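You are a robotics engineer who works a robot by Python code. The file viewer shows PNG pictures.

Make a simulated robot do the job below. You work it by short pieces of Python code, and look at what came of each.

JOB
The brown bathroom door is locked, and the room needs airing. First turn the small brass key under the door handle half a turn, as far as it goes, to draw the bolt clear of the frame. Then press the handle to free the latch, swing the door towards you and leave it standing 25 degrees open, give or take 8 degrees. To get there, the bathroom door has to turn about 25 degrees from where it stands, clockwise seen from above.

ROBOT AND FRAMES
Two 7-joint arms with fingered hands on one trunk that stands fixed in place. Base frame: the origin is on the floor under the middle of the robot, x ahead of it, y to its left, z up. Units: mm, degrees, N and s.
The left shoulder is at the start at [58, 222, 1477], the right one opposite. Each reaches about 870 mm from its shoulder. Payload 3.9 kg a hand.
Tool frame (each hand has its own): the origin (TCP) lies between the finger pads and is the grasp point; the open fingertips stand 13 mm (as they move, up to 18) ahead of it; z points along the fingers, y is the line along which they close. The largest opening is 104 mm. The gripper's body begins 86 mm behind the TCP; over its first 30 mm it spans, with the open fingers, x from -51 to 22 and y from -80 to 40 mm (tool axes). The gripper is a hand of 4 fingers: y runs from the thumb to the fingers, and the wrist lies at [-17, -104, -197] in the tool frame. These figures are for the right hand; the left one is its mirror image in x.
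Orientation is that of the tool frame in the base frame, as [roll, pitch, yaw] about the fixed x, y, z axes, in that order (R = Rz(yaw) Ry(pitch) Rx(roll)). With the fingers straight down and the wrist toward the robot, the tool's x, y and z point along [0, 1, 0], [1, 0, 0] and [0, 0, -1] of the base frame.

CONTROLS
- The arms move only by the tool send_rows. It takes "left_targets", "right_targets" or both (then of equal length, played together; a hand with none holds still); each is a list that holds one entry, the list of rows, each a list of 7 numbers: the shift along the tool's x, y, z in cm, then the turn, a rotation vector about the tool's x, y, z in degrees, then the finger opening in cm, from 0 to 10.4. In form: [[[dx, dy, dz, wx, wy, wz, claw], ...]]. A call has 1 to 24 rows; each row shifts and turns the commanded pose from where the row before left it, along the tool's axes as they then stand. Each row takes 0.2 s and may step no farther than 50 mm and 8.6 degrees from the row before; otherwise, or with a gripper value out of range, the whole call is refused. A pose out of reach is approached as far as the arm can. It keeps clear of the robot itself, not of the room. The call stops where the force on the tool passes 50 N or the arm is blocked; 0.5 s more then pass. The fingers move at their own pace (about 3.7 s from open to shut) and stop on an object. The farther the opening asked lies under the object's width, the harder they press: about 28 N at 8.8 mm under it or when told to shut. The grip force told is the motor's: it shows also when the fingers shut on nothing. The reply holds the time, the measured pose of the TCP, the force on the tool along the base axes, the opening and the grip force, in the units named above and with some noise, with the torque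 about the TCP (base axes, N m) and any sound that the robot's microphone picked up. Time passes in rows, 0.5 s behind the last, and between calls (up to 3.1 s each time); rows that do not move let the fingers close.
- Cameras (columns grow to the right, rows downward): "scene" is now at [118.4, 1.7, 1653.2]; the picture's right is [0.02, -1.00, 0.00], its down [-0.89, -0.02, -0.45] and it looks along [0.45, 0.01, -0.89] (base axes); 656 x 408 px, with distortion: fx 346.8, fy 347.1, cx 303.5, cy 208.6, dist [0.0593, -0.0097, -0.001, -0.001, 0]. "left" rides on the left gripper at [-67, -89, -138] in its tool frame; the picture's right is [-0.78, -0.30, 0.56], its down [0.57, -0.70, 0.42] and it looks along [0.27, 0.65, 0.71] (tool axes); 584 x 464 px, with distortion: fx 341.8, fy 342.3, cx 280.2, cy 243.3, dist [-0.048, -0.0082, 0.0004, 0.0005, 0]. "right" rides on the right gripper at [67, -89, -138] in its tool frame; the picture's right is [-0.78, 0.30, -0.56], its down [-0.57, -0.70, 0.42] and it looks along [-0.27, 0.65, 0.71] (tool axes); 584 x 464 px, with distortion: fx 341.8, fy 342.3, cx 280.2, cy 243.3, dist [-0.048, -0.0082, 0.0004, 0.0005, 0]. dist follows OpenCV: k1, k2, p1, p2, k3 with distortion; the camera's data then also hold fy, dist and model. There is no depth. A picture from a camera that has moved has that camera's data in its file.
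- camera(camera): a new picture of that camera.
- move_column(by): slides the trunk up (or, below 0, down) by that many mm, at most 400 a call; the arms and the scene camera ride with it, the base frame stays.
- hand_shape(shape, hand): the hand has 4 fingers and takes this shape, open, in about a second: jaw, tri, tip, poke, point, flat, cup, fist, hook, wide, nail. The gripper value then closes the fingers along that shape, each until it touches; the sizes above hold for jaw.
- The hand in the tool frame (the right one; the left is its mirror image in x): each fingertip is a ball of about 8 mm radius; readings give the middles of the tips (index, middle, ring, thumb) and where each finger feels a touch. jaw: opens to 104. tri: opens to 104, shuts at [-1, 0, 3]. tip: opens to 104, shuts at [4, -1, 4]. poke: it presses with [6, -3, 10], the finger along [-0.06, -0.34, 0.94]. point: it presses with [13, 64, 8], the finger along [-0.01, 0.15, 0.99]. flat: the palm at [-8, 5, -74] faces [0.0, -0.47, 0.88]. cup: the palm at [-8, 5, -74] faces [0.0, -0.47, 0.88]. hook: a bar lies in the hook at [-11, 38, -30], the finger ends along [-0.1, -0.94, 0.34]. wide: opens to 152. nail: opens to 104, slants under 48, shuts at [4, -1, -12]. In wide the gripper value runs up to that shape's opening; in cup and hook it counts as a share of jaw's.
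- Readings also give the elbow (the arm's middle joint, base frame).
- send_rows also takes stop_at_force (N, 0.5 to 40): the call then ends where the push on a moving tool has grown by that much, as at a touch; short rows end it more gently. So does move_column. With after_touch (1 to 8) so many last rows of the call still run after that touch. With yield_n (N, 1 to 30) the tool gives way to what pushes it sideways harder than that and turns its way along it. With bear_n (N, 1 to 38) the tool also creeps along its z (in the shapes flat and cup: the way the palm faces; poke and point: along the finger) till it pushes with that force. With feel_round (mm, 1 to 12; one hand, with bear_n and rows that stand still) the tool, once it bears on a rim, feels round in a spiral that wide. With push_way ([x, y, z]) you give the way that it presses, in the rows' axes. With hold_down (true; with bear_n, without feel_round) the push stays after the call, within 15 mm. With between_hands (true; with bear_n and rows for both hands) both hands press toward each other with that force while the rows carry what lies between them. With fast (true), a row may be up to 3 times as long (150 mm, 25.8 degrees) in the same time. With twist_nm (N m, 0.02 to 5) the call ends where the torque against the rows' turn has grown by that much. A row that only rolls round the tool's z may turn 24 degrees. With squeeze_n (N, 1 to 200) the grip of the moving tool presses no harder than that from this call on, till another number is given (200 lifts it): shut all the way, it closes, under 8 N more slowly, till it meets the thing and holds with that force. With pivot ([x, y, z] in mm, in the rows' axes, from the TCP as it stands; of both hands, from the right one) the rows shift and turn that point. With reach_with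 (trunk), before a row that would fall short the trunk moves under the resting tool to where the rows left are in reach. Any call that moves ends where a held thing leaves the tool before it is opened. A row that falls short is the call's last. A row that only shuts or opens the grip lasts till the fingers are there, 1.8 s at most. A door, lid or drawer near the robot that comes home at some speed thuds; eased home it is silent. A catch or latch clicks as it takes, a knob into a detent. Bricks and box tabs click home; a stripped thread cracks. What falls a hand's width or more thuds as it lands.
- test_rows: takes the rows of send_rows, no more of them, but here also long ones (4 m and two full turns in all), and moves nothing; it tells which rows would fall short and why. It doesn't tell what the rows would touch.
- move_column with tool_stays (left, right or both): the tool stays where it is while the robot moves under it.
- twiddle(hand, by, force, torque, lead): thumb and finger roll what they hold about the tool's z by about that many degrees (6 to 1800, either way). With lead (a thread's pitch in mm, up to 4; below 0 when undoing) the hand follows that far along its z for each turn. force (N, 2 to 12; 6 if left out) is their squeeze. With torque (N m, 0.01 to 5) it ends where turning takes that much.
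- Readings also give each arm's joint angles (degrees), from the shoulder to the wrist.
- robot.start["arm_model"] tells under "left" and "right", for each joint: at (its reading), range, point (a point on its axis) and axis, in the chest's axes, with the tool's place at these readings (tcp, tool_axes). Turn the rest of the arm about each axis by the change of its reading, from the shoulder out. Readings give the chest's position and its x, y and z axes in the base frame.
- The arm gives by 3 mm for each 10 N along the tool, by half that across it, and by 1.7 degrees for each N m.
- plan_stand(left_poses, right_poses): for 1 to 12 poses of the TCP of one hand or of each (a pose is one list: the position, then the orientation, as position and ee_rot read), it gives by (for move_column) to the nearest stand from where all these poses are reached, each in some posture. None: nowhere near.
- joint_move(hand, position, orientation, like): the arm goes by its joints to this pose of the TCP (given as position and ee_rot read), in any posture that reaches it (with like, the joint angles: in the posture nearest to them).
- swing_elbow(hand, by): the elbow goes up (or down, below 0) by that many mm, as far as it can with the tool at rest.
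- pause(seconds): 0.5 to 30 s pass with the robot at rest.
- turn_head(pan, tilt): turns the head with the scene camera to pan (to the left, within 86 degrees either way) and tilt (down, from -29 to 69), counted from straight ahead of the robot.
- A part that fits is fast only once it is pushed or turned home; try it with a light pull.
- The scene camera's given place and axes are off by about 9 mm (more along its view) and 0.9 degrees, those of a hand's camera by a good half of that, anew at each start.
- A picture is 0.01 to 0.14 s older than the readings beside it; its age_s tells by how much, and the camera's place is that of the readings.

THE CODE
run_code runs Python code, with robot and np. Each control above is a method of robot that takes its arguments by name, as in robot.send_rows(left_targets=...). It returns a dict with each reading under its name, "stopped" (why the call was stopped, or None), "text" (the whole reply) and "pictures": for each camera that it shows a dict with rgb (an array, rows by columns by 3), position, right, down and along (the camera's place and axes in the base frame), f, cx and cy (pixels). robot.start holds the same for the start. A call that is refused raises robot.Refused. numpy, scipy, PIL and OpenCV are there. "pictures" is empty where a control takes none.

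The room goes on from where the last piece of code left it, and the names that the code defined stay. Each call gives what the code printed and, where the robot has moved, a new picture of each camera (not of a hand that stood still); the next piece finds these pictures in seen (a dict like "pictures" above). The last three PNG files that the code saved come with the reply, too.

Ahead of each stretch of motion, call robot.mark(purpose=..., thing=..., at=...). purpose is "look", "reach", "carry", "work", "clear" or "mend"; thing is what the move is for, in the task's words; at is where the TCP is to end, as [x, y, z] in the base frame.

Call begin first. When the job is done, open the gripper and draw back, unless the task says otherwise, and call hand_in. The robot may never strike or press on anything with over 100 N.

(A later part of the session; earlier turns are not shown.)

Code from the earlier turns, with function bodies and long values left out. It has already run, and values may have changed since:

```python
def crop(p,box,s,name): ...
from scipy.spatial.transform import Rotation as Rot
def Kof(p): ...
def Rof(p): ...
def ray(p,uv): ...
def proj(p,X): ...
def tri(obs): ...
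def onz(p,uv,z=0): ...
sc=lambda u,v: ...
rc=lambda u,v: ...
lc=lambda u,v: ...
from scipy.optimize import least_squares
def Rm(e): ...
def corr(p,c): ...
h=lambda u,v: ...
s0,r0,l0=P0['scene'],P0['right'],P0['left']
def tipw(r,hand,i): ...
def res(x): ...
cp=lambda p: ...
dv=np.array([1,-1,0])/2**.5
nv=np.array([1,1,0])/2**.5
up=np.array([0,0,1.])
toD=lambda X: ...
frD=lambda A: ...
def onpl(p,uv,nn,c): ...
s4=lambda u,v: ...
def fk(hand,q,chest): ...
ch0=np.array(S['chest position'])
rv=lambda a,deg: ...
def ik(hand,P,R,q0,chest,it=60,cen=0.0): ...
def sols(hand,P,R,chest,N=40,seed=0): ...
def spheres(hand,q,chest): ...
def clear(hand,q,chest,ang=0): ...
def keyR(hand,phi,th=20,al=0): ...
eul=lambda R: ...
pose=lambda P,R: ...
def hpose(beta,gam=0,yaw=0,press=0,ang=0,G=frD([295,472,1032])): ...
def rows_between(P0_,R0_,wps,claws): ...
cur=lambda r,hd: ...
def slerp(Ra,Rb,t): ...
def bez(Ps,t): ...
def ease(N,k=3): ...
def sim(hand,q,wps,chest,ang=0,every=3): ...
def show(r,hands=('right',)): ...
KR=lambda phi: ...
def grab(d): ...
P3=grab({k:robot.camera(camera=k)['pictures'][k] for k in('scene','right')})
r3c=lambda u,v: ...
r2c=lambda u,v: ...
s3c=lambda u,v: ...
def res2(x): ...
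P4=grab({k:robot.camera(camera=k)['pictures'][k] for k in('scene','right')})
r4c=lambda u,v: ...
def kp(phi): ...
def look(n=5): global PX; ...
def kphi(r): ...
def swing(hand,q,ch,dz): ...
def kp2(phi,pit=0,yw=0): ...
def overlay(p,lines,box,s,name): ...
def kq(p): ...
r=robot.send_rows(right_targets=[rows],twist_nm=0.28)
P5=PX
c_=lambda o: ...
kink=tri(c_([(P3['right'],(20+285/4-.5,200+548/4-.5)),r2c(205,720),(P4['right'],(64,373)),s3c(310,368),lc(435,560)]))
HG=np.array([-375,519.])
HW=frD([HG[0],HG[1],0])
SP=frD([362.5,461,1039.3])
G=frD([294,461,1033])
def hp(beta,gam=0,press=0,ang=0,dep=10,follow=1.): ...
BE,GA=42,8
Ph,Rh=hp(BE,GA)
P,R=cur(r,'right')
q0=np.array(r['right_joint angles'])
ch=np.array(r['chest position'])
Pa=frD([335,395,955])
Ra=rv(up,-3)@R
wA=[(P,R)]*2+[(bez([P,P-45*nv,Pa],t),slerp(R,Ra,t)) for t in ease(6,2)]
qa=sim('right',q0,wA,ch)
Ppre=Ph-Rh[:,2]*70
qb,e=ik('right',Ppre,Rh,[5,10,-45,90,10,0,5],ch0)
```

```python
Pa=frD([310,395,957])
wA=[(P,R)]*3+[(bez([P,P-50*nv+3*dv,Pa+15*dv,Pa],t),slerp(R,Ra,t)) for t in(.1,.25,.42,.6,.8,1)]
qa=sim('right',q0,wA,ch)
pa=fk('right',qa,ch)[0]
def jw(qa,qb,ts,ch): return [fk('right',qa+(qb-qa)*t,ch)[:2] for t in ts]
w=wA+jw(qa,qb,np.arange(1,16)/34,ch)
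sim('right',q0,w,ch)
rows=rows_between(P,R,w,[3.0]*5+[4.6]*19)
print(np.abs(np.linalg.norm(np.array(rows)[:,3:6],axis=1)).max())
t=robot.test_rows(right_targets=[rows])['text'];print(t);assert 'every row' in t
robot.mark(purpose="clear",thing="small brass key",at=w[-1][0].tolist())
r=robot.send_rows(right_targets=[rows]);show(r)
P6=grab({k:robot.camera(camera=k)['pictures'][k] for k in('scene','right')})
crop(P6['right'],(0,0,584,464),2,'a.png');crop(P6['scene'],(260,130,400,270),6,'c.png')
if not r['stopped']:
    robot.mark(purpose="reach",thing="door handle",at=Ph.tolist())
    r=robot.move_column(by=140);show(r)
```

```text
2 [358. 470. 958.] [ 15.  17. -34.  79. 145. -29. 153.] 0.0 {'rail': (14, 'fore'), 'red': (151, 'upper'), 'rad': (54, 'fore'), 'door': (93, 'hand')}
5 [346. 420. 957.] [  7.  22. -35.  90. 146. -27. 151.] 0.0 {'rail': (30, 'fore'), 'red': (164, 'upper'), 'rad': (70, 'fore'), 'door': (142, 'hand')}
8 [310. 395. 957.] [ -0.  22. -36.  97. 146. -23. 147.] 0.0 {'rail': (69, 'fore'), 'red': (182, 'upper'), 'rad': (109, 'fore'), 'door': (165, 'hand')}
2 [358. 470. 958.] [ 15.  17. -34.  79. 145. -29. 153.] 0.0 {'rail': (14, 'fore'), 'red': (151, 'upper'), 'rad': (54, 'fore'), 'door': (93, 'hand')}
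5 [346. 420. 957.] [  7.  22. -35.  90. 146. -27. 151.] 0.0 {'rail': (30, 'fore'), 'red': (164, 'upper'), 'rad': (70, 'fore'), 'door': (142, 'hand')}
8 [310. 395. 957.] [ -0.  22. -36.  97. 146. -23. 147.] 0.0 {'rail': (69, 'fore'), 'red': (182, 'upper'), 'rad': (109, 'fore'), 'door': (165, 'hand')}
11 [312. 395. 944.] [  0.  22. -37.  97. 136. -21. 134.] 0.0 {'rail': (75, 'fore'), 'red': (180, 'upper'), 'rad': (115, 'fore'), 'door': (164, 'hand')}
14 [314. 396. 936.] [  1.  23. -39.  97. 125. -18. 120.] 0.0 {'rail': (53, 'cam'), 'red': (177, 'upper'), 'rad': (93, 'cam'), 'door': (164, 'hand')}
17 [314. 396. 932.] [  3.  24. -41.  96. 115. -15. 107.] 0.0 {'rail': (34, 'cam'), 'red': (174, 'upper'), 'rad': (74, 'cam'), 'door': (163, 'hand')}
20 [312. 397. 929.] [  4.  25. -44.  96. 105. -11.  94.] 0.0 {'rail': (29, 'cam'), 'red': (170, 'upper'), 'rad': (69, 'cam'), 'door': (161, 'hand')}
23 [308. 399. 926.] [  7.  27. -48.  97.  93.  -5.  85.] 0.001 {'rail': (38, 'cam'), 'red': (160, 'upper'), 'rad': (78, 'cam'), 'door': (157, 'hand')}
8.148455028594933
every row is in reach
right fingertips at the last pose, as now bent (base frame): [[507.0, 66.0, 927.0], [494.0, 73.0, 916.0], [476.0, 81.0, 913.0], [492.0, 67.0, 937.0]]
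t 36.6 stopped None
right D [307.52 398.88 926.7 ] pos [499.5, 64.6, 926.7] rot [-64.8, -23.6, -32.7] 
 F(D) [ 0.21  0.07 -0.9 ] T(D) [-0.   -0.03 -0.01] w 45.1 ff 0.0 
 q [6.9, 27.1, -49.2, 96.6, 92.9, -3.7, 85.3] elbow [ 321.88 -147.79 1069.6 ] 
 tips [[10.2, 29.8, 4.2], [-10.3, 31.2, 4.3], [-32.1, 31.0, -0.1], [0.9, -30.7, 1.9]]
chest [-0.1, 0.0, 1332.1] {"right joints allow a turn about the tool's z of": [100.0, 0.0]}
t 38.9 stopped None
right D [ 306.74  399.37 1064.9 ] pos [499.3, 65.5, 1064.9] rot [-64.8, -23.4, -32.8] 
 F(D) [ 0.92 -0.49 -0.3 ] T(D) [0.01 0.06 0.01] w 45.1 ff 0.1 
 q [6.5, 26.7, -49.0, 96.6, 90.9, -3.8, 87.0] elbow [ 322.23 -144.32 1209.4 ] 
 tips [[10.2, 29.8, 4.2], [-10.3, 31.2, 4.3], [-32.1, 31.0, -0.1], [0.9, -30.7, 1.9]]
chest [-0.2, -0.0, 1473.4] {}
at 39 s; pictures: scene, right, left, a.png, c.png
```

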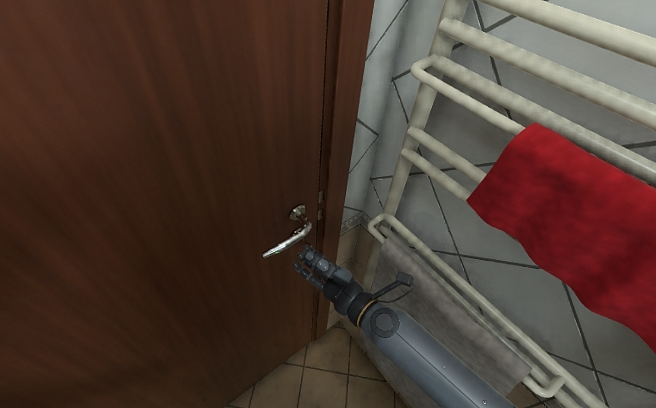

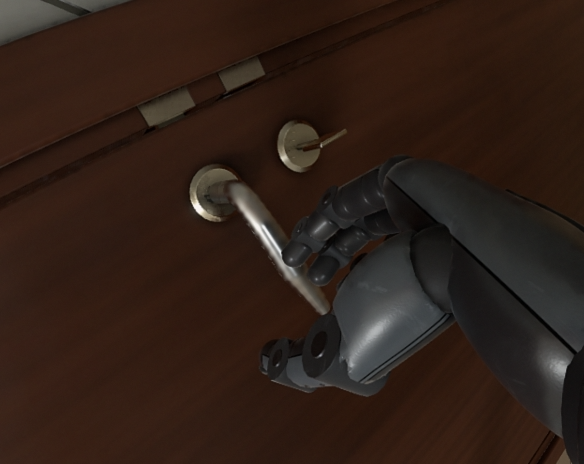

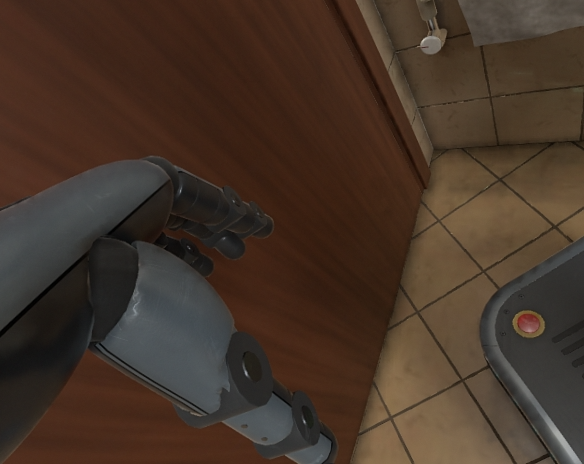

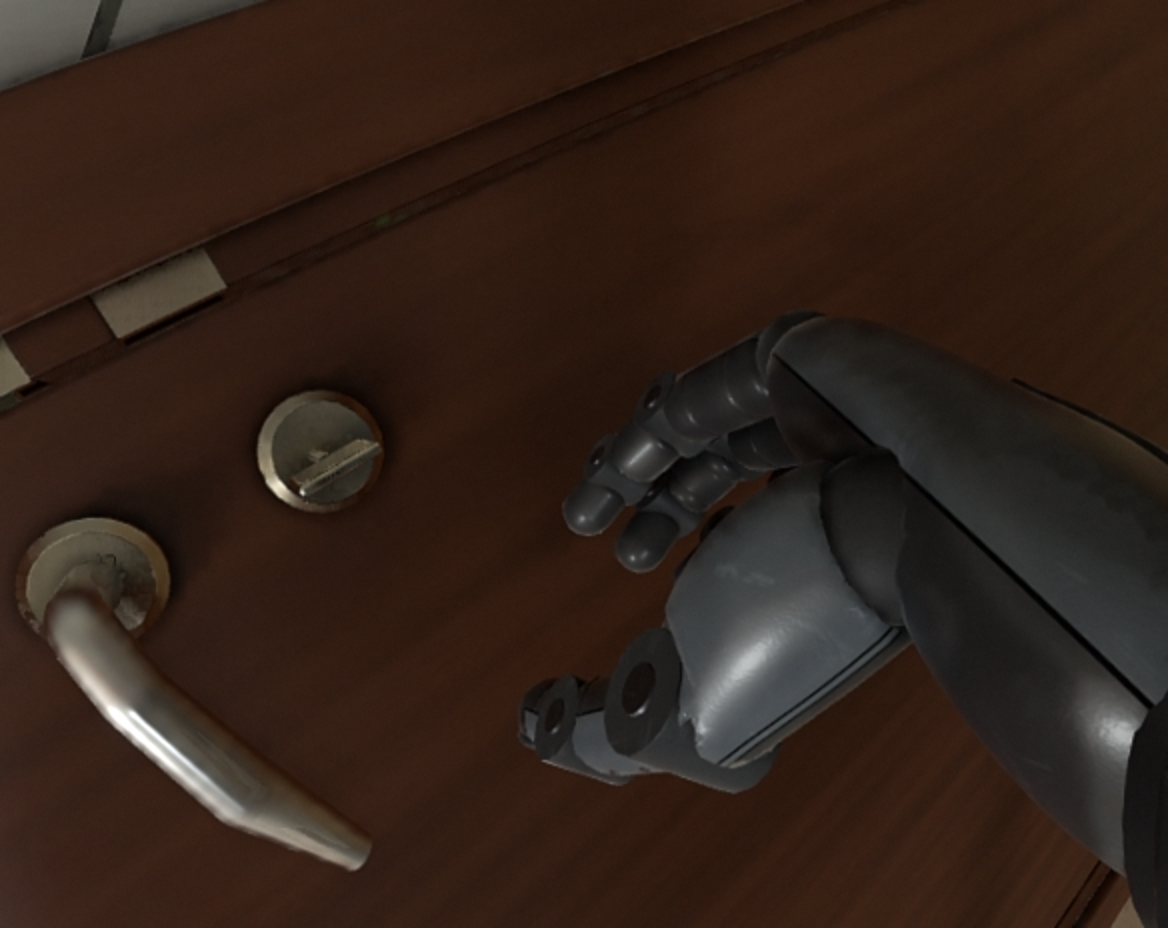

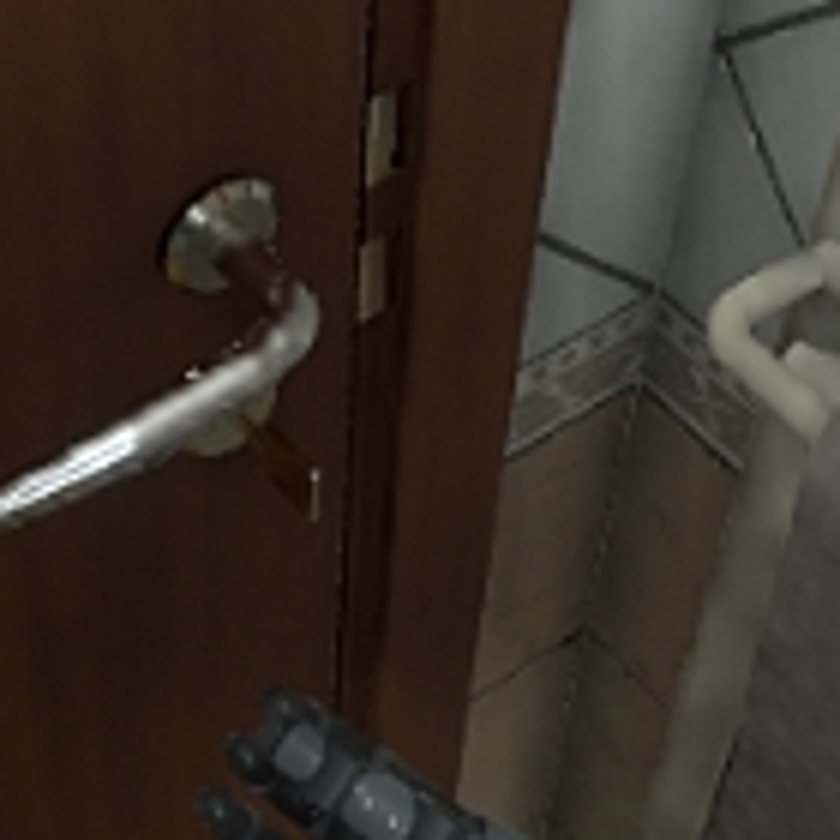

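```python
P7=grab(seen)
a_,b_=[toD(onpl(cp(P6['right']),h(*uv),nv,459)) for uv in((301,490),(378,447))];print(a_,b_,np.degrees(np.arctan2(a_[0]-b_[0],a_[2]-b_[2])))
print('kink',toD(tri(c_([(P6['right'],h(240,803)),(P7['right'],(288,266)),s3c(310,368)]))[0]))
crop(P7['right'],(120,30,370,240),4,'a.png')
P,R=cur(r,'right');ch=np.array(r['chest position']);qa=np.array(r['right_joint angles'])
w=jw(qa,qb,np.arange(1,21)/20,ch)
off=P-fk('right',qa,ch)[0]
w=[(p+off*(1-(i+1)/20),Rq) for i,(p,Rq) in enumerate(w)]
w+=[(Ph-Rh[:,2]*s,Rh) for s in(50,28,10,0)]
rows=rows_between(P,R,w,5.0);print(np.linalg.norm(np.array(rows)[:,3:6],axis=1).max())
sim('right',qa,w,ch,every=4)
print([toD(Ph+Rh@v) for v in([10,33,4],[-32,33,0],[0,-33,2])])
t=robot.test_rows(right_targets=[rows])['text'];print(t);assert 'every row' in t
r=robot.send_rows(right_targets=[rows]);show(r)
PX=grab({k:robot.camera(camera=k)['pictures'][k] for k in('scene','right')});crop(PX['scene'],(230,180,370,320),6,'c.png')
```

```text
[364.2  459.   967.24] [363.64 459.   940.96] 1.2192988299579917
kink [ 294.06  463.58 1033.38]
7.833463831931789
3 [ 299.  402. 1067.] [  7.  26. -50.  96.  76.  -2.  70.] 0.0 {'rail': (67, 'wrist'), 'red': (109, 'elbow'), 'rad': (107, 'wrist'), 'door': (148, 'hand')}
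7 [ 292.  404. 1066.] [  6.  25. -50.  96.  60.  -1.  54.] 0.001 {'rail': (61, 'wrist'), 'red': (115, 'elbow'), 'rad': (99, 'wrist'), 'door': (139, 'hand')}
11 [ 291.  407. 1064.] [  6.  24. -50.  96.  43.   0.  38.] 0.001 {'rail': (62, 'wrist'), 'red': (121, 'elbow'), 'rad': (96, 'wrist'), 'door': (132, 'hand')}
15 [ 294.  411. 1066.] [  5.  23. -50.  96.  28.   2.  22.] 0.001 {'rail': (71, 'wrist'), 'red': (126, 'elbow'), 'rad': (98, 'wrist'), 'door': (127, 'hand')}
19 [ 299.  417. 1074.] [  5.  22. -50.  95.  12.   3.   5.] 0.001 {'rail': (87, 'wrist'), 'red': (122, 'wrist'), 'rad': (105, 'wrist'), 'door': (123, 'hand')}
23 [ 293.  468. 1026.] [ 13.  12. -52.  76.  15.  10.   2.] 0.001 {'rail': (73, 'wrist'), 'red': (128, 'upper'), 'rad': (111, 'wrist'), 'door': (72, 'hand')}
[array([ 280.52,  492.35, 1047.85]), array([ 322.57,  493.75, 1051.  ]), array([ 295.73,  447.75, 1000.53])]
every row is in reach
right fingertips at the last pose, as now bent (base frame): [[545.0, 148.0, 1047.0], [561.0, 136.0, 1048.0], [576.0, 120.0, 1051.0], [526.0, 109.0, 1003.0]]
t 44.1 stopped None
right D [ 292.18  468.81 1028.  ] pos [538.1, 124.9, 1028.0] rot [132.0, 0.8, 140.8] 
 F(D) [0.14 0.14 0.4 ] T(D) [-0.   -0.03 -0.03] w 49.1 ff 0.2 
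 q [13.0, 12.5, -52.9, 77.5, 20.3, 9.5, -2.7] elbow [ 295.92  -71.91 1198.8 ] 
 tips [[10.1, 31.7, 4.3], [-11.3, 32.9, 4.0], [-32.4, 32.9, 1.0], [0.6, -34.2, 2.1]]
chest [-0.3, 0.2, 1473.0] {"right joints allow a turn about the tool's z of": [20.0, -190.0]}
at 44 s; pictures: scene, right, a.png, c.png
```

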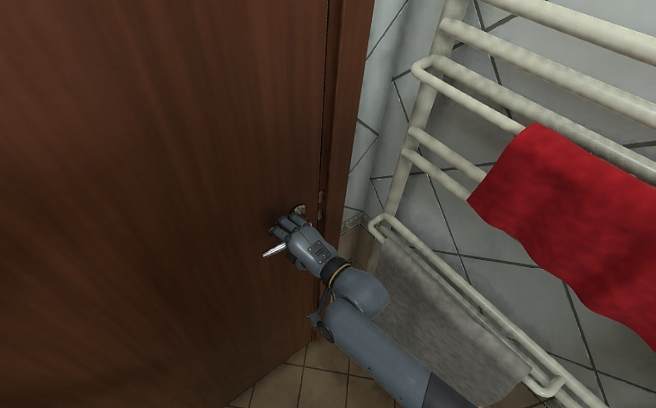

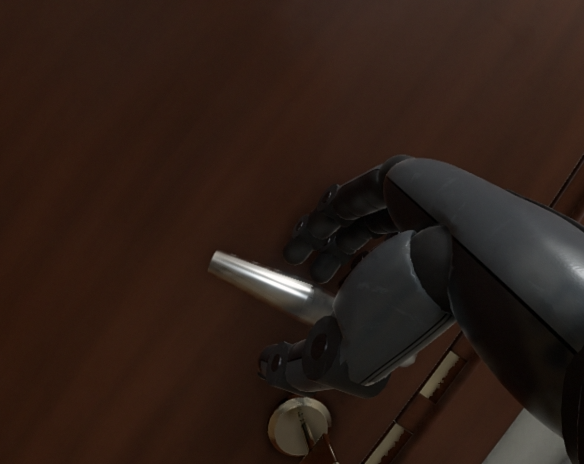

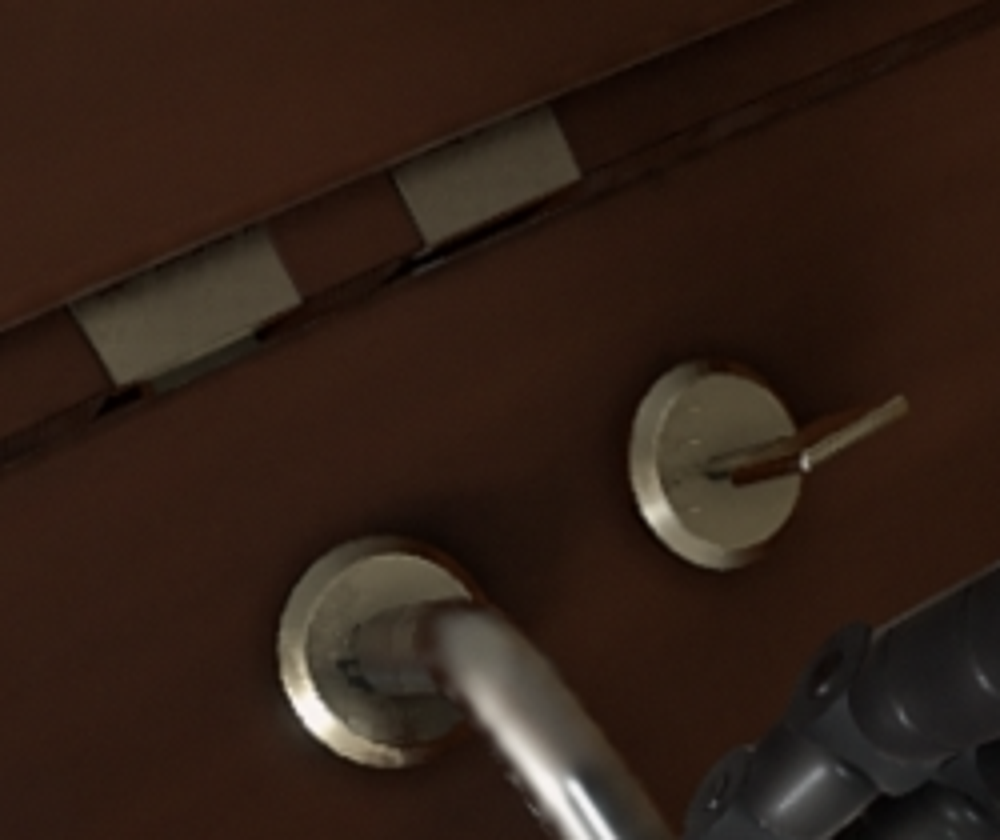

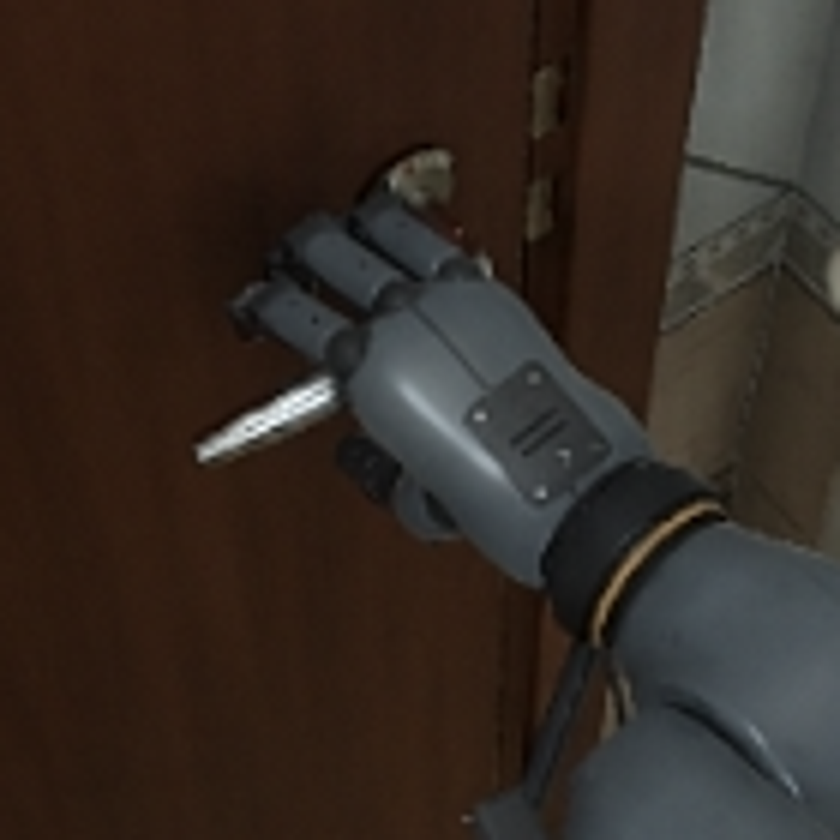

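```python
r=robot.send_rows(right_targets=[[[0,0,.2,0,0,0,0],[0,0,0,0,0,0,0],[0,0,0,0,0,0,0],[0,0,0,0,0,0,0],[0,0,0,0,0,0,0],[0,0,0,0,0,0,0]]]);show(r)
```

```text
t 45.8 stopped None
right D [ 291.33  471.07 1025.3 ] pos [539.1, 127.1, 1025.3] rot [132.0, 0.7, 140.9] 
 F(D) [-0.42 -0.28  0.1 ] T(D) [0.01 0.01 0.  ] w 14.4 ff 0.0 
 q [13.3, 12.2, -53.0, 76.8, 20.4, 9.8, -2.7] elbow [ 294.65  -75.45 1197.2 ] 
 tips [[8.1, 13.5, 3.7], [-11.0, 10.0, 3.9], [-30.4, 10.1, 0.1], [-0.3, -17.9, 2.8]]
chest [-0.5, -0.1, 1473.0] {'left_mean force': [-0.05, -0.02, 0.12], 'right_mean force': [0.02, 0.28, -0.1], "right joints allow a turn about the tool's z of": [20.0, -190.0]}
at 46 s; pictures: scene, right
```

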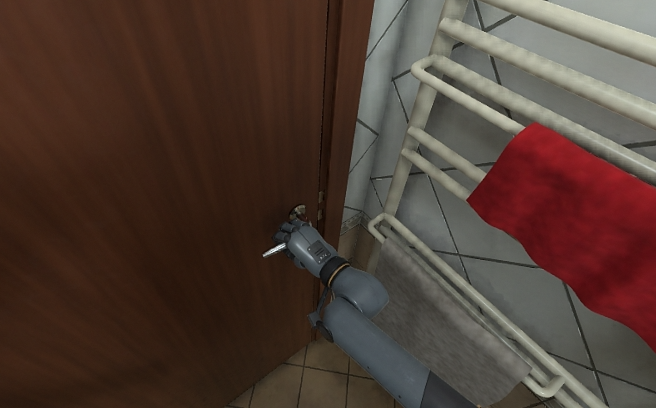

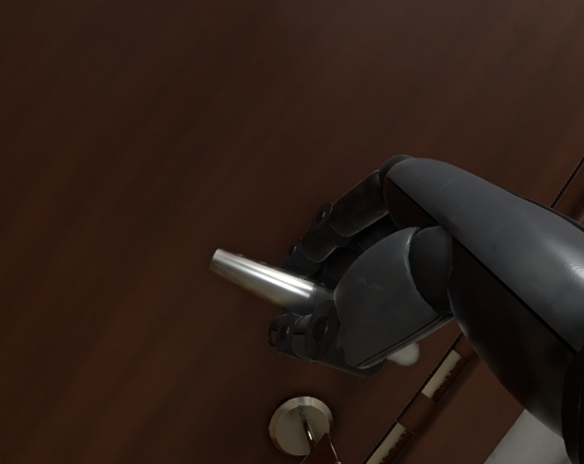

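```python
Pg,Rg=cur(r,'right')
def hq(press,ang=0):
    A=rv(nv,-press);B=rv(up,-ang)
    return HW+B@(SP+A@(Pg-SP)-HW),B@A@Rg
def hstate(r):
    P,R=cur(r,'right');s=least_squares(lambda x:hq(*x)[0]-P,[10,1]);return s.x,s.fun
full=[hq(p) for p in(10,20,30,40)]+[hq(40,3),hq(20,6),hq(0,9)]+[hq(0,a) for a in range(11,30,2)]
print(robot.test_rows(right_targets=[rows_between(Pg,Rg,full,0)])['text'])
robot.mark(purpose="work",thing="door handle",at=hq(35)[0].tolist())
w=[hq(p) for p in(0,2,5,8,12,16,20,24,27)]
r=robot.send_rows(right_targets=[rows_between(Pg,Rg,w,0)],stop_at_force=25);show(r);print(hstate(r))
PX=grab({k:robot.camera(camera=k)['pictures'][k] for k in('scene','right')});crop(PX['scene'],(230,180,370,320),6,'c.png')
```

```text
every row is in reach
right fingertips at the last pose, as now bent (base frame): [[246.0, -11.0, 1032.0], [251.0, -30.0, 1030.0], [257.0, -48.0, 1033.0], [231.0, -27.0, 1012.0]]
t 48.2 stopped None
right D [305.68 474.54 999.5 ] pos [551.7, 119.4, 999.5] rot [134.9, 27.0, 141.2] 
 F(D) [-0.07  8.98  7.6 ] T(D) [-0.07  0.33 -0.16] w 4.1 ff 27.6 
 q [9.7, 5.3, -48.0, 70.3, 6.7, 10.3, -23.1] elbow [ 256.4   -61.24 1189.6 ] 
 tips [[7.5, 8.0, 3.4], [-11.3, -0.9, 1.0], [-29.6, -1.4, -2.2], [0.8, -3.3, -1.6]]
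chest [0.3, 1.6, 1472.9] {'right_touch': [[9.6, 15.3, -14.6], [-10.7, 11.9, -15.2], [-30.2, 7.7, -16.1], [-0.1, -2.3, -9.2]], "right joints allow a turn about the tool's z of": [20.0, -120.0]}
(array([23.77, -0.31]), array([-1.61,  1.83, -1.69]))
at 48 s; pictures: scene, right, c.png
```

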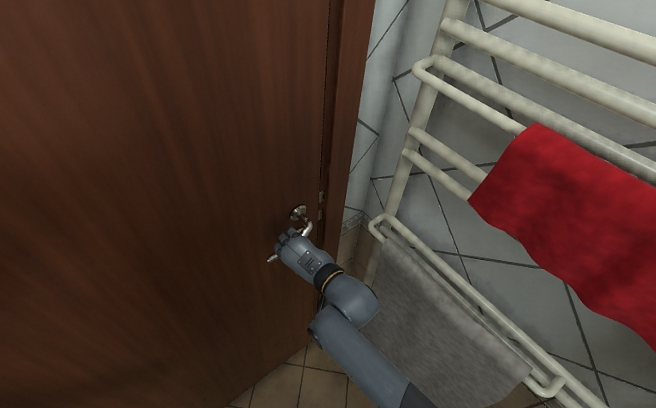

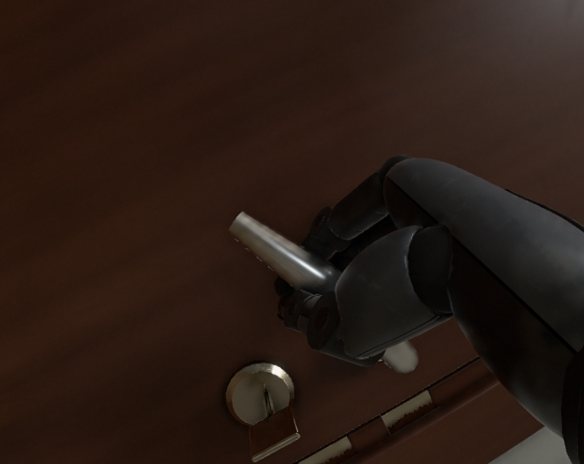

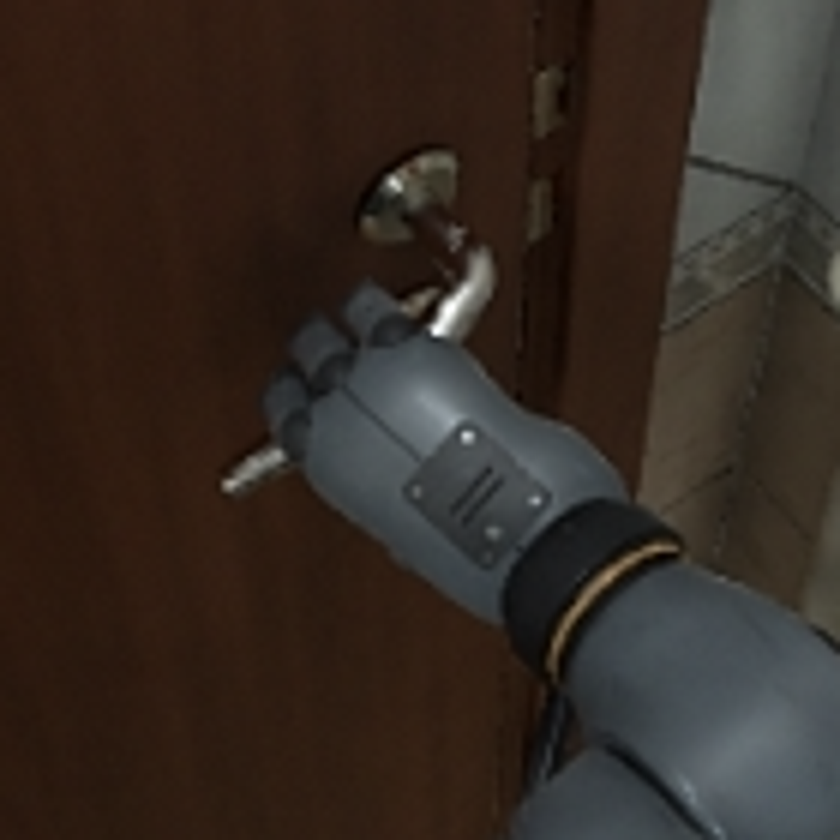

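```python
def lever(uv,p,ang=0):
    B=rv(up,-ang);X=onpl(cp(p),uv,B@nv,(HW+B@(frD([243,472,0])-HW))@(B@nv));A=toD(HW+B.T@(X-HW))
    return A,np.degrees(np.arctan2(1039.3-A[2],362.5-A[0]))-9.5
print(lever((236,221),PX['right']))
w=[hq(p,-min(.25,(p-27)*.04)) for p in np.arange(29,50,2)]
r=robot.send_rows(right_targets=[rows_between(*hq(27),w,0)],stop_at_force=10);show(r);print(hstate(r))
PX=grab({k:robot.camera(camera=k)['pictures'][k] for k in('scene','right')});crop(PX['scene'],(230,180,370,320),6,'c.png');crop(PX['right'],(180,170,480,464),3,'b.png')
```

```text
(array([251.15, 472.  , 993.84]), np.float64(12.708597075217167))
t 50.8 stopped stopped in row 10 (right hand): the held thing left the tool; the commanded pose is now the measured one
right D [320.53 475.25 988.1 ] pos [562.7, 109.4, 988.1] rot [138.4, 44.5, 143.3] 
 F(D) [-2.47  1.2   6.8 ] T(D) [-0.27  0.25 -0.25] w 0.2 ff 27.8 
 q [8.1, 0.6, -43.7, 65.2, -1.5, 11.6, -37.6] elbow [ 236.39  -53.1  1189.8 ] 
 tips [[6.9, 6.3, 2.8], [-10.8, -1.8, 1.7], [-29.3, -2.3, -1.7], [1.4, -0.3, -0.8]]
chest [-0.1, 1.1, 1472.8] {'right_touch': [[13.6, 20.4, -57.4], [-12.0, 17.5, 0.5], None, None], "right joints allow a turn about the tool's z of": [10.0, -120.0], 'stopped in row 10 (right hand)': 'the held thing left the tool; the commanded pose is now the measured one'}
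(array([39.33, -0.37]), array([-2.59,  2.94, -4.74]))
at 51 s; pictures: scene, right, c.png, b.png
```

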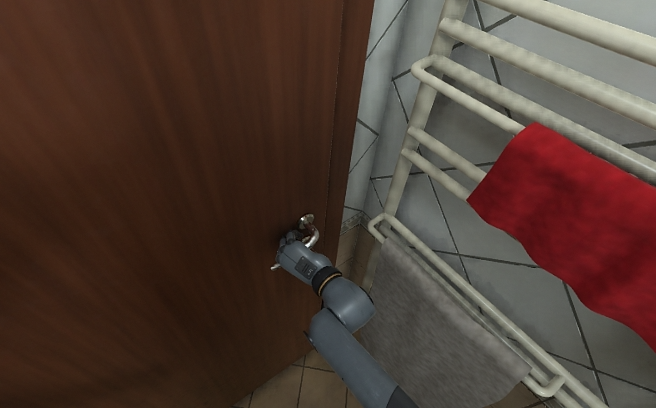

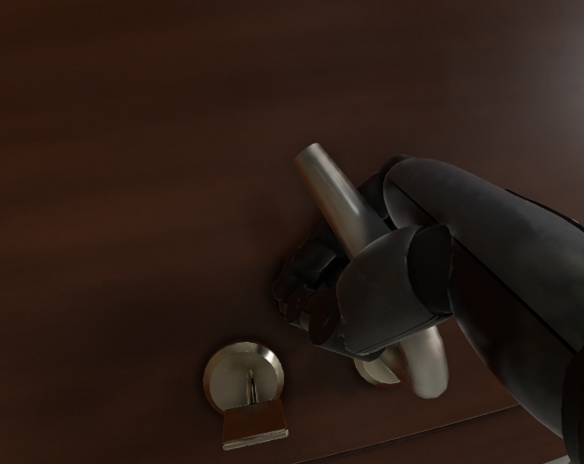

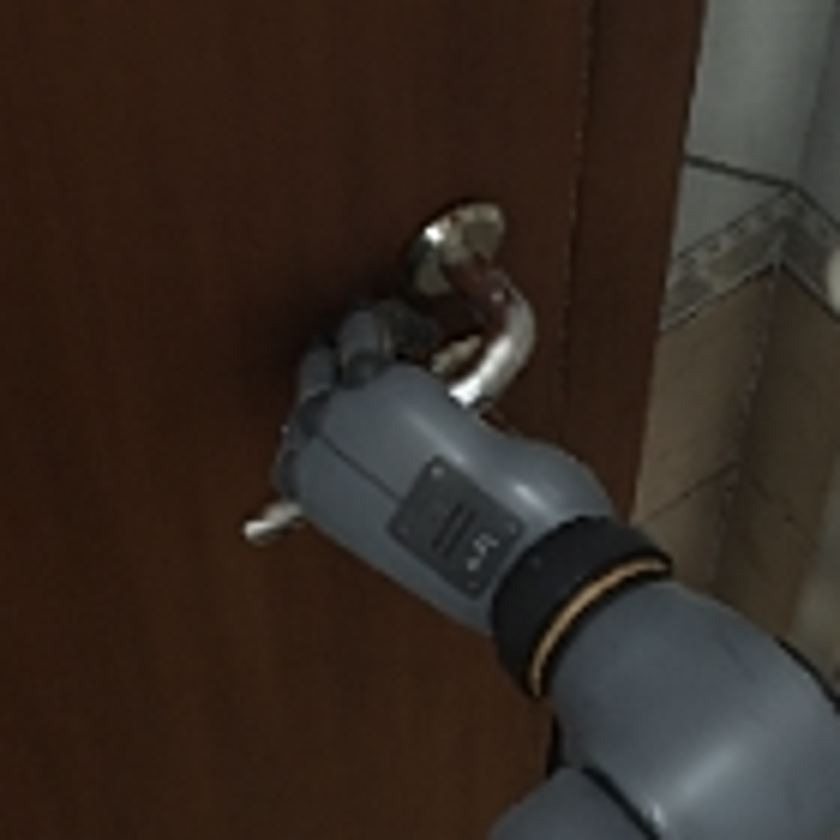

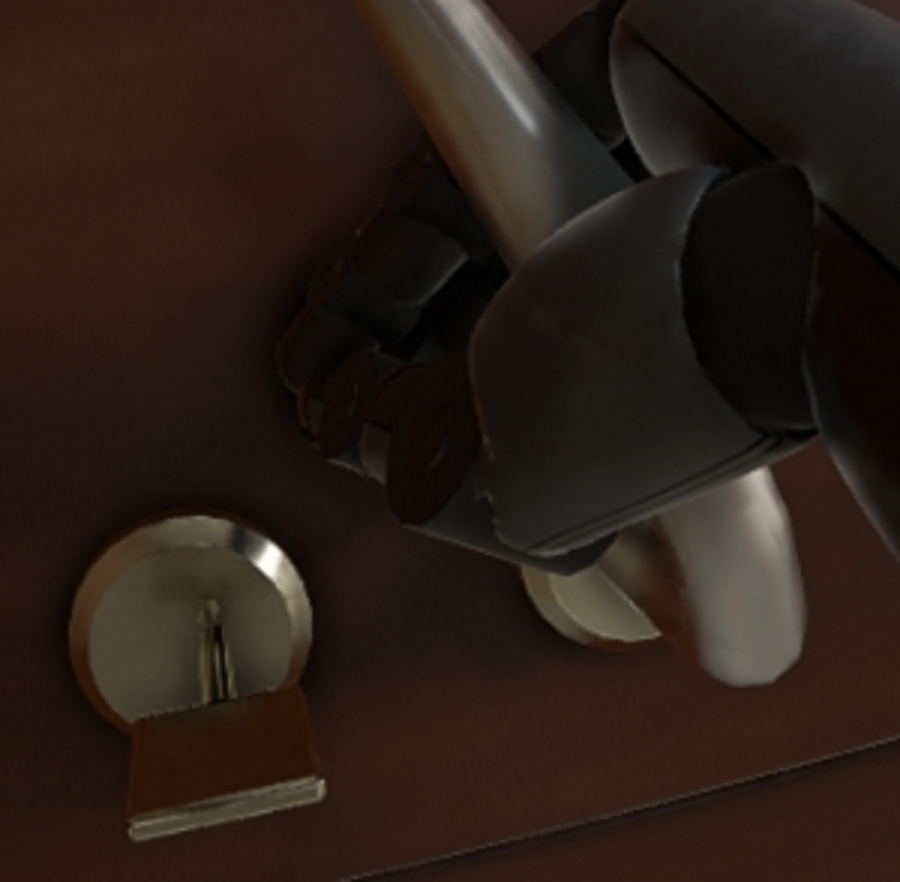

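```python
P,R=cur(r,'right');ch=np.array(r['chest position'])
off0=P-hq(44)[0];print(toD(off0),np.degrees(Rot.from_matrix(hq(44)[1].T@R).magnitude()))
def dq_(ang):
    s=np.clip((ang-5.5)/8,0,1);s=s*s*(3-2*s)
    P_,R_=hq(44*(1-s));P_=P_+off0*(1-s)-13*up*s
    B=rv(up,-ang);return HW+B@(P_-HW),B@R_
angs=[.4,1.2,2.4,3.8,5.2,6.2,7.2,8.1,9,9.9,10.8,11.7,12.7,14,15.5,17,18.5,20,21.3,22.4,23.2,23.7,23.95,24.05]
w=[dq_(a) for a in angs]
sim('right',r['right_joint angles'],w,ch,ang=[a+2.5 for a in angs],every=4)
print(clear('left',r['left_joint angles'],ch,28))
rows=rows_between(P,R,w,0);print(np.linalg.norm(np.array(rows)[:,3:6],axis=1).max())
t=robot.test_rows(right_targets=[rows])['text'];print(t);assert 'every row' in t
robot.mark(purpose="work",thing="bathroom door",at=w[-1][0].tolist())
r=robot.send_rows(right_targets=[rows],stop_at_force=20);show(r,('right','left'))
PX=grab({k:robot.camera(camera=k)['pictures'][k] for k in('scene','right','left')});crop(PX['scene'],(0,0,656,408),2,'c.png');crop(PX['left'],(0,0,584,464),2,'b.png')
```

```text
[-0.5   4.17  8.31] 0.6515113634792667
3 [316. 429. 988.] [ -2.   2. -42.  75.  -5.  10. -40.] 0.0 {'rail': (111, 'wrist'), 'red': (206, 'upper'), 'rad': (151, 'wrist'), 'door': (36, 'hand')}
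7 [297. 378. 992.] [-13.   5. -42.  86.  -3.   9. -35.] 0.0 {'rail': (133, 'wrist'), 'red': (213, 'upper'), 'rad': (173, 'wrist'), 'door': (37, 'hand')}
11 [ 270.  337. 1008.] [-19.  12. -44.  97.   9.  10. -18.] 0.0 {'rail': (145, 'wrist'), 'red': (215, 'upper'), 'rad': (185, 'wrist'), 'door': (39, 'hand')}
15 [ 248.  278. 1012.] [-32.  14. -44. 104.   9.  14. -18.] 0.0 {'rail': (171, 'hand'), 'red': (219, 'upper'), 'rad': (209, 'hand'), 'door': (39, 'hand')}
19 [ 223.  221. 1012.] [-44.  14. -44. 108.   7.  21. -22.] 0.001 {'rail': (201, 'hand'), 'red': (222, 'upper'), 'rad': (240, 'hand'), 'door': (39, 'hand')}
23 [ 214.  204. 1012.] [-47.  15. -44. 108.   6.  24. -24.] 0.0 {'rail': (211, 'hand'), 'red': (223, 'upper'), 'rad': (250, 'hand'), 'door': (39, 'hand')}
{'rail': (564, 'hand'), 'red': (530, 'upper'), 'rad': (564, 'upper'), 'door': (62, 'hand')}
7.447023785945052
every row is in reach
right fingertips at the last pose, as now bent (base frame): [[298.0, -2.0, 1009.0], [301.0, -21.0, 1004.0], [307.0, -38.0, 1007.0], [294.0, -11.0, 1007.0]]
t 63.5 stopped None
right D [ 216.02  202.3  1007.8 ] pos [295.8, -9.7, 1007.8] rot [132.0, 1.0, 117.4] 
 F(D) [-0.14  1.7   2.8 ] T(D) [-0.08  0.06 -0.02] w 1.4 ff 0.1 
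 q [-46.7, 14.9, -43.5, 107.5, 5.5, 24.1, -22.3] elbow [  80.89 -276.62 1265.  ] 
 tips [[6.4, 6.9, 5.9], [-9.9, 4.6, 5.1], [-29.9, 3.8, 0.0], [-2.3, -13.3, 1.6]]
left D [-142.2   264.95  820.8 ] pos [86.8, 287.9, 820.8] rot [-180.0, 0.0, 90.0] 
 F(D) [ 0.42  0.42 -1.  ] T(D) [0. 0. 0.] w 103.6 ff 0.1 
 q [-55.5, 33.8, -14.0, 91.1, -163.4, -6.5, -170.7] elbow [-361.4   133.57 1330.2 ] 
 tips [[-11.6, 58.9, 3.4], [11.2, 59.5, 4.7], [34.3, 60.4, 0.2], [-0.5, -60.4, 1.2]]
chest [0.4, -0.0, 1472.5] {'right_touch': [[7.8, 10.5, -33.6], None, None, None], "right joints allow a turn about the tool's z of": [10.0, -250.0]}
at 64 s; pictures: scene, right, c.png, b.png
```

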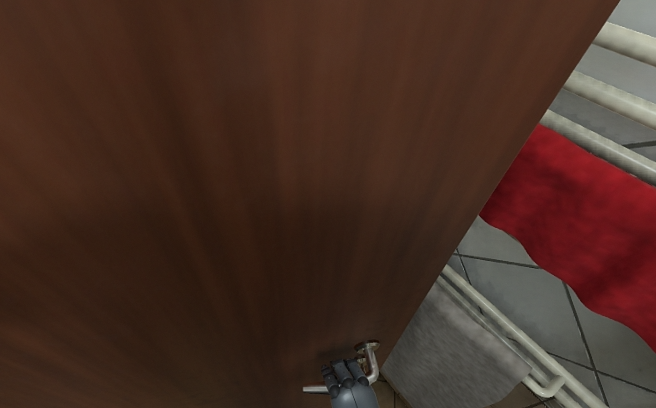

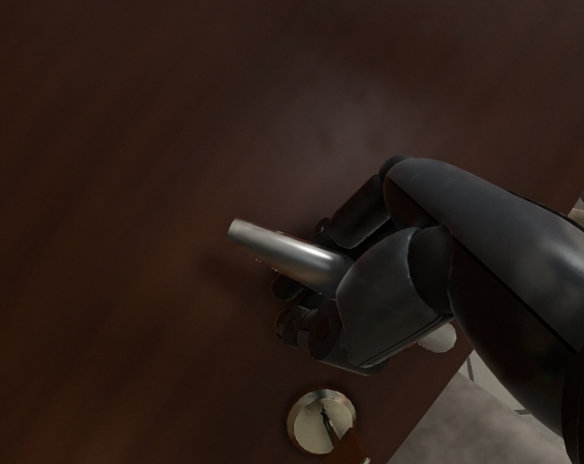

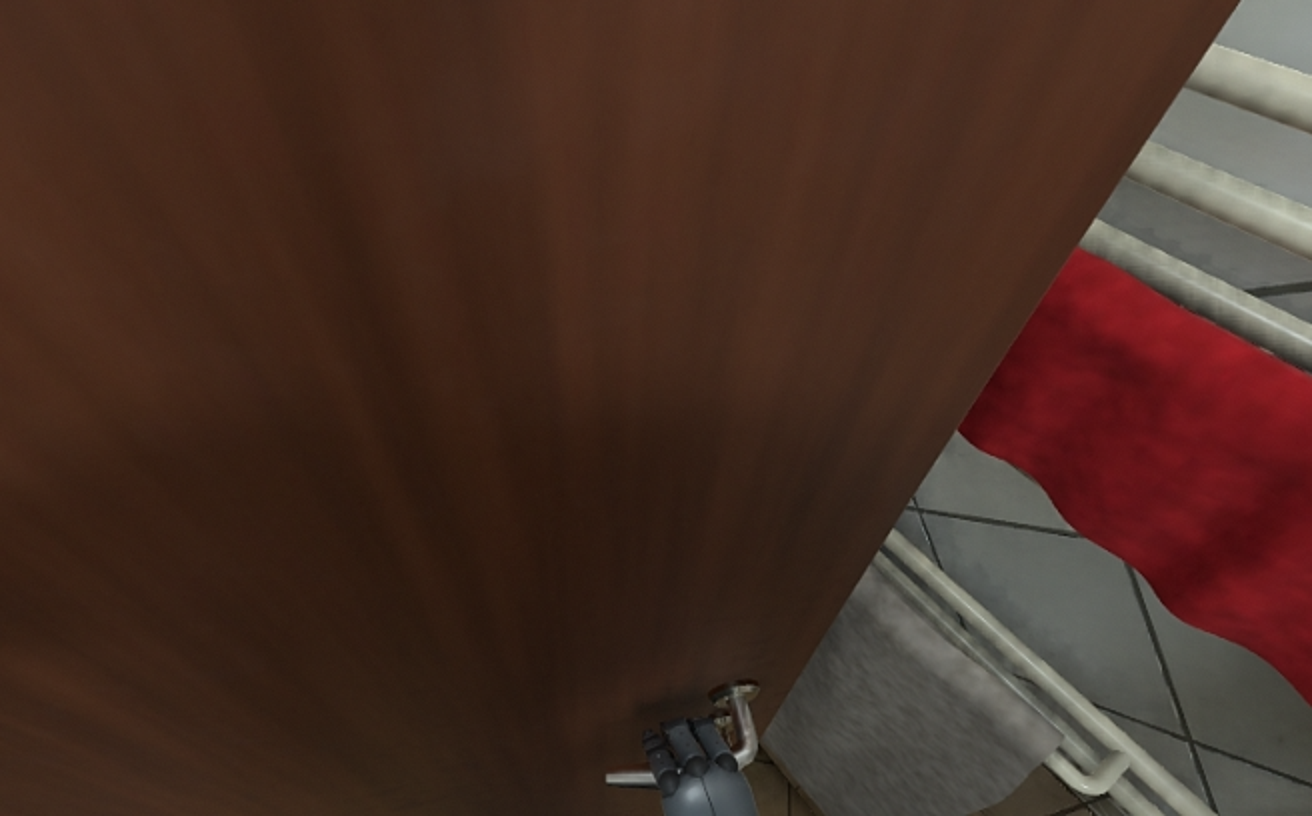

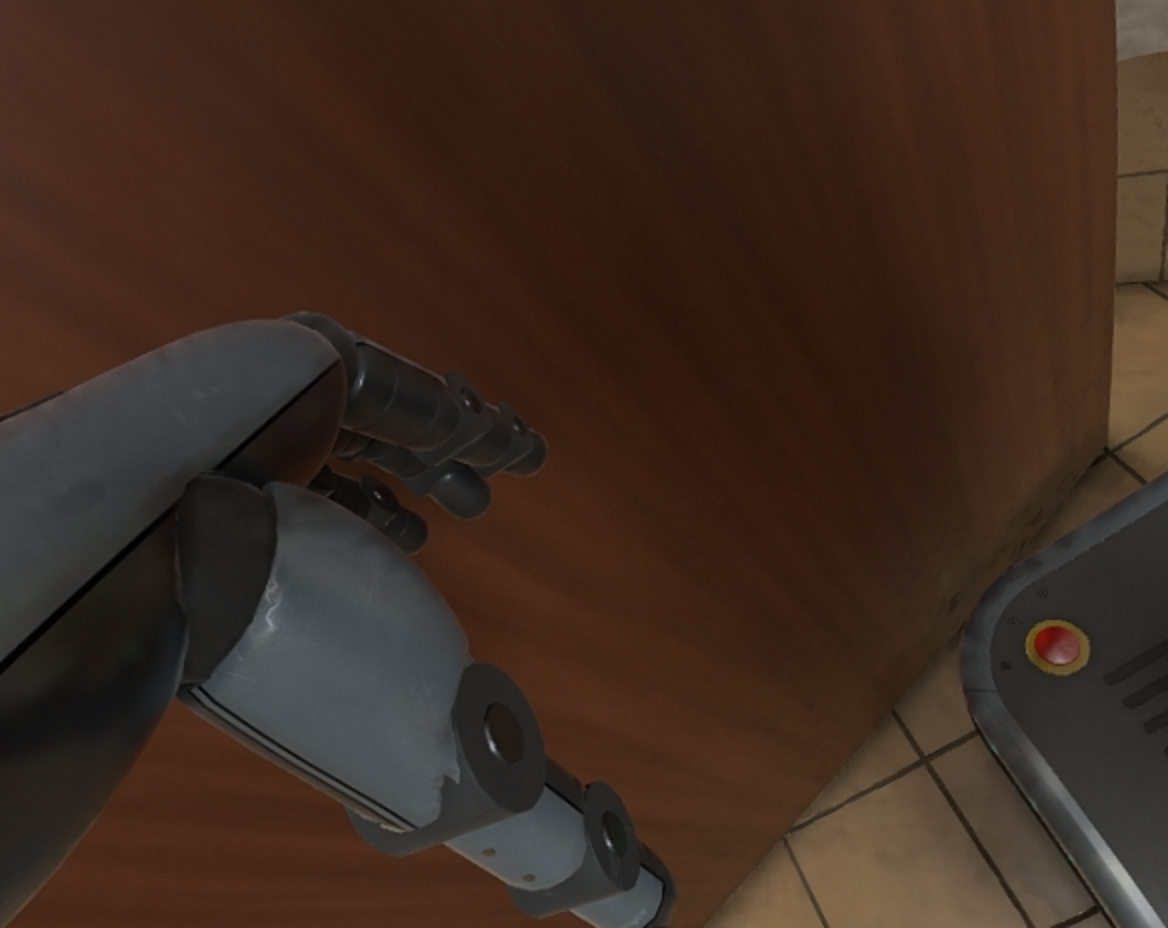

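```python
def doorang(p,uvs):
    pts=np.array([onz(cp(p),uv,5) for uv in uvs]);u=pts[-1]-pts[0]
    return -45-np.degrees(np.arctan2(u[1],u[0])),[-45-np.degrees(np.arctan2(*(x-HW)[1::-1])) for x in pts]
print(doorang(PX['left'],[h(708,925),h(893,707),h(1105,450)]))
X=onz(cp(PX['scene']),h(735,691),1039);print(-45-np.degrees(np.arctan2(*(X-HW)[1::-1])))
P8=PX
P,R=cur(r,'right');B=rv(up,-25);d2,n2=B@dv,B@nv
P1_=P+4*up;Pe=P1_-R[:,2]*85+45*d2;Re=rv(up,18)@R
w=[(P+2*up,R)]+[(P1_,R)]*2+[(bez([P1_,P1_-R[:,2]*70,Pe],t),slerp(R,Re,t*t)) for t in ease(12)]
rows=rows_between(P,R,w,[4.2]*8+[10.4]*7)
sim('right',r['right_joint angles'],w,ch,ang=26)
print(robot.test_rows(right_targets=[rows])['text'],Pe)
```

```text
(np.float64(25.56250122647583), [np.float64(53.587273725723406), np.float64(25.998665748477464), np.float64(25.99187407347945)])
25.80537409747481
2 [ 216.  202. 1012.] [-47.  15. -44. 108.   5.  24. -22.] 0.0 {'rail': (209, 'hand'), 'red': (223, 'upper'), 'rad': (248, 'hand'), 'door': (46, 'hand')}
5 [ 212.  183. 1029.] [-50.  19. -44. 113.   4.  24. -21.] 0.0 {'rail': (215, 'hand'), 'red': (224, 'upper'), 'rad': (251, 'upper'), 'door': (64, 'hand')}
8 [ 213.  158. 1049.] [-52.  27. -43. 119.   4.  24. -18.] 0.0 {'rail': (215, 'hand'), 'red': (225, 'upper'), 'rad': (246, 'hand'), 'door': (84, 'hand')}
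11 [ 224.  136. 1063.] [-50.  39. -42. 123.   4.  24. -11.] 0.0 {'rail': (198, 'wr2'), 'red': (222, 'hand'), 'rad': (226, 'wrist'), 'door': (94, 'hand')}
14 [ 237.  123. 1069.] [-46.  48. -41. 124.   5.  27.  -5.] 0.0 {'rail': (168, 'wrist'), 'red': (195, 'wrist'), 'rad': (188, 'wrist'), 'door': (95, 'hand')}
every row is in reach
right fingertips at the last pose, as now bent (base frame): [[256.0, -70.0, 1069.0], [267.0, -84.0, 1068.0], [277.0, -101.0, 1071.0], [250.0, -89.0, 1057.0]] [ 254.65  -80.17 1068.67]
at 64 s; pictures: scene
```

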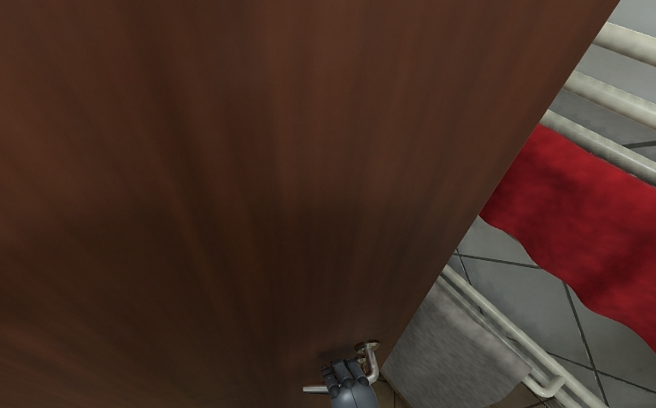

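```python
Pe=P1_-R[:,2]*95+40*d2;Re=rv(up,12)@R
w=[(P1_,R)]*2+[(bez([P1_,P1_-R[:,2]*75,Pe],t),slerp(R,Re,t*t)) for t in ease(14)]
rows=rows_between(P,R,w,[1.3]+[4.0]*6+[10.4]*9)
t=robot.test_rows(right_targets=[rows])['text'];print(t);assert 'every row' in t
robot.mark(purpose="clear",thing="door handle",at=Pe.tolist())
r=robot.send_rows(right_targets=[rows]);show(r,('right','left'))
PX=grab({k:robot.camera(camera=k)['pictures'][k] for k in('scene','right','left')});crop(PX['left'],(0,0,584,464),2,'b.png')
```

```text
every row is in reach
right fingertips at the last pose, as now bent (base frame): [[249.0, -69.0, 1076.0], [258.0, -84.0, 1074.0], [267.0, -102.0, 1077.0], [241.0, -87.0, 1063.0]]
t 67.7 stopped None
right D [ 229.88  118.02 1073.7 ] pos [246.0, -79.1, 1073.7] rot [131.4, 0.8, 129.4] 
 F(D) [-0.07 -0.21  0.4 ] T(D) [-0.02  0.01  0.02] w 94.4 ff 0.1 
 q [-52.4, 42.6, -39.8, 125.0, 4.2, 27.1, -9.3] elbow [ 161.22 -373.49 1338.8 ] 
 tips [[11.3, 58.5, 3.4], [-11.2, 59.4, 4.3], [-35.3, 60.0, 0.0], [0.0, -59.5, 1.0]]
left D [-142.2   264.67  820.8 ] pos [86.6, 287.7, 820.8] rot [-180.0, 0.0, 90.0] 
 F(D) [0.14 0.71 1.1 ] T(D) [-0.01 -0.01 -0.02] w 103.6 ff 0.0 
 q [-55.5, 33.9, -14.0, 91.1, -163.4, -6.5, -170.7] elbow [-361.4   133.57 1330.2 ] 
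 tips [[-11.6, 58.9, 3.4], [11.2, 59.5, 4.7], [34.3, 60.4, 0.2], [-0.5, -60.4, 1.2]]
chest [-0.0, -0.4, 1472.4] {"right joints allow a turn about the tool's z of": [50.0, -100.0]}
at 70 s; pictures: scene, right, b.png
```

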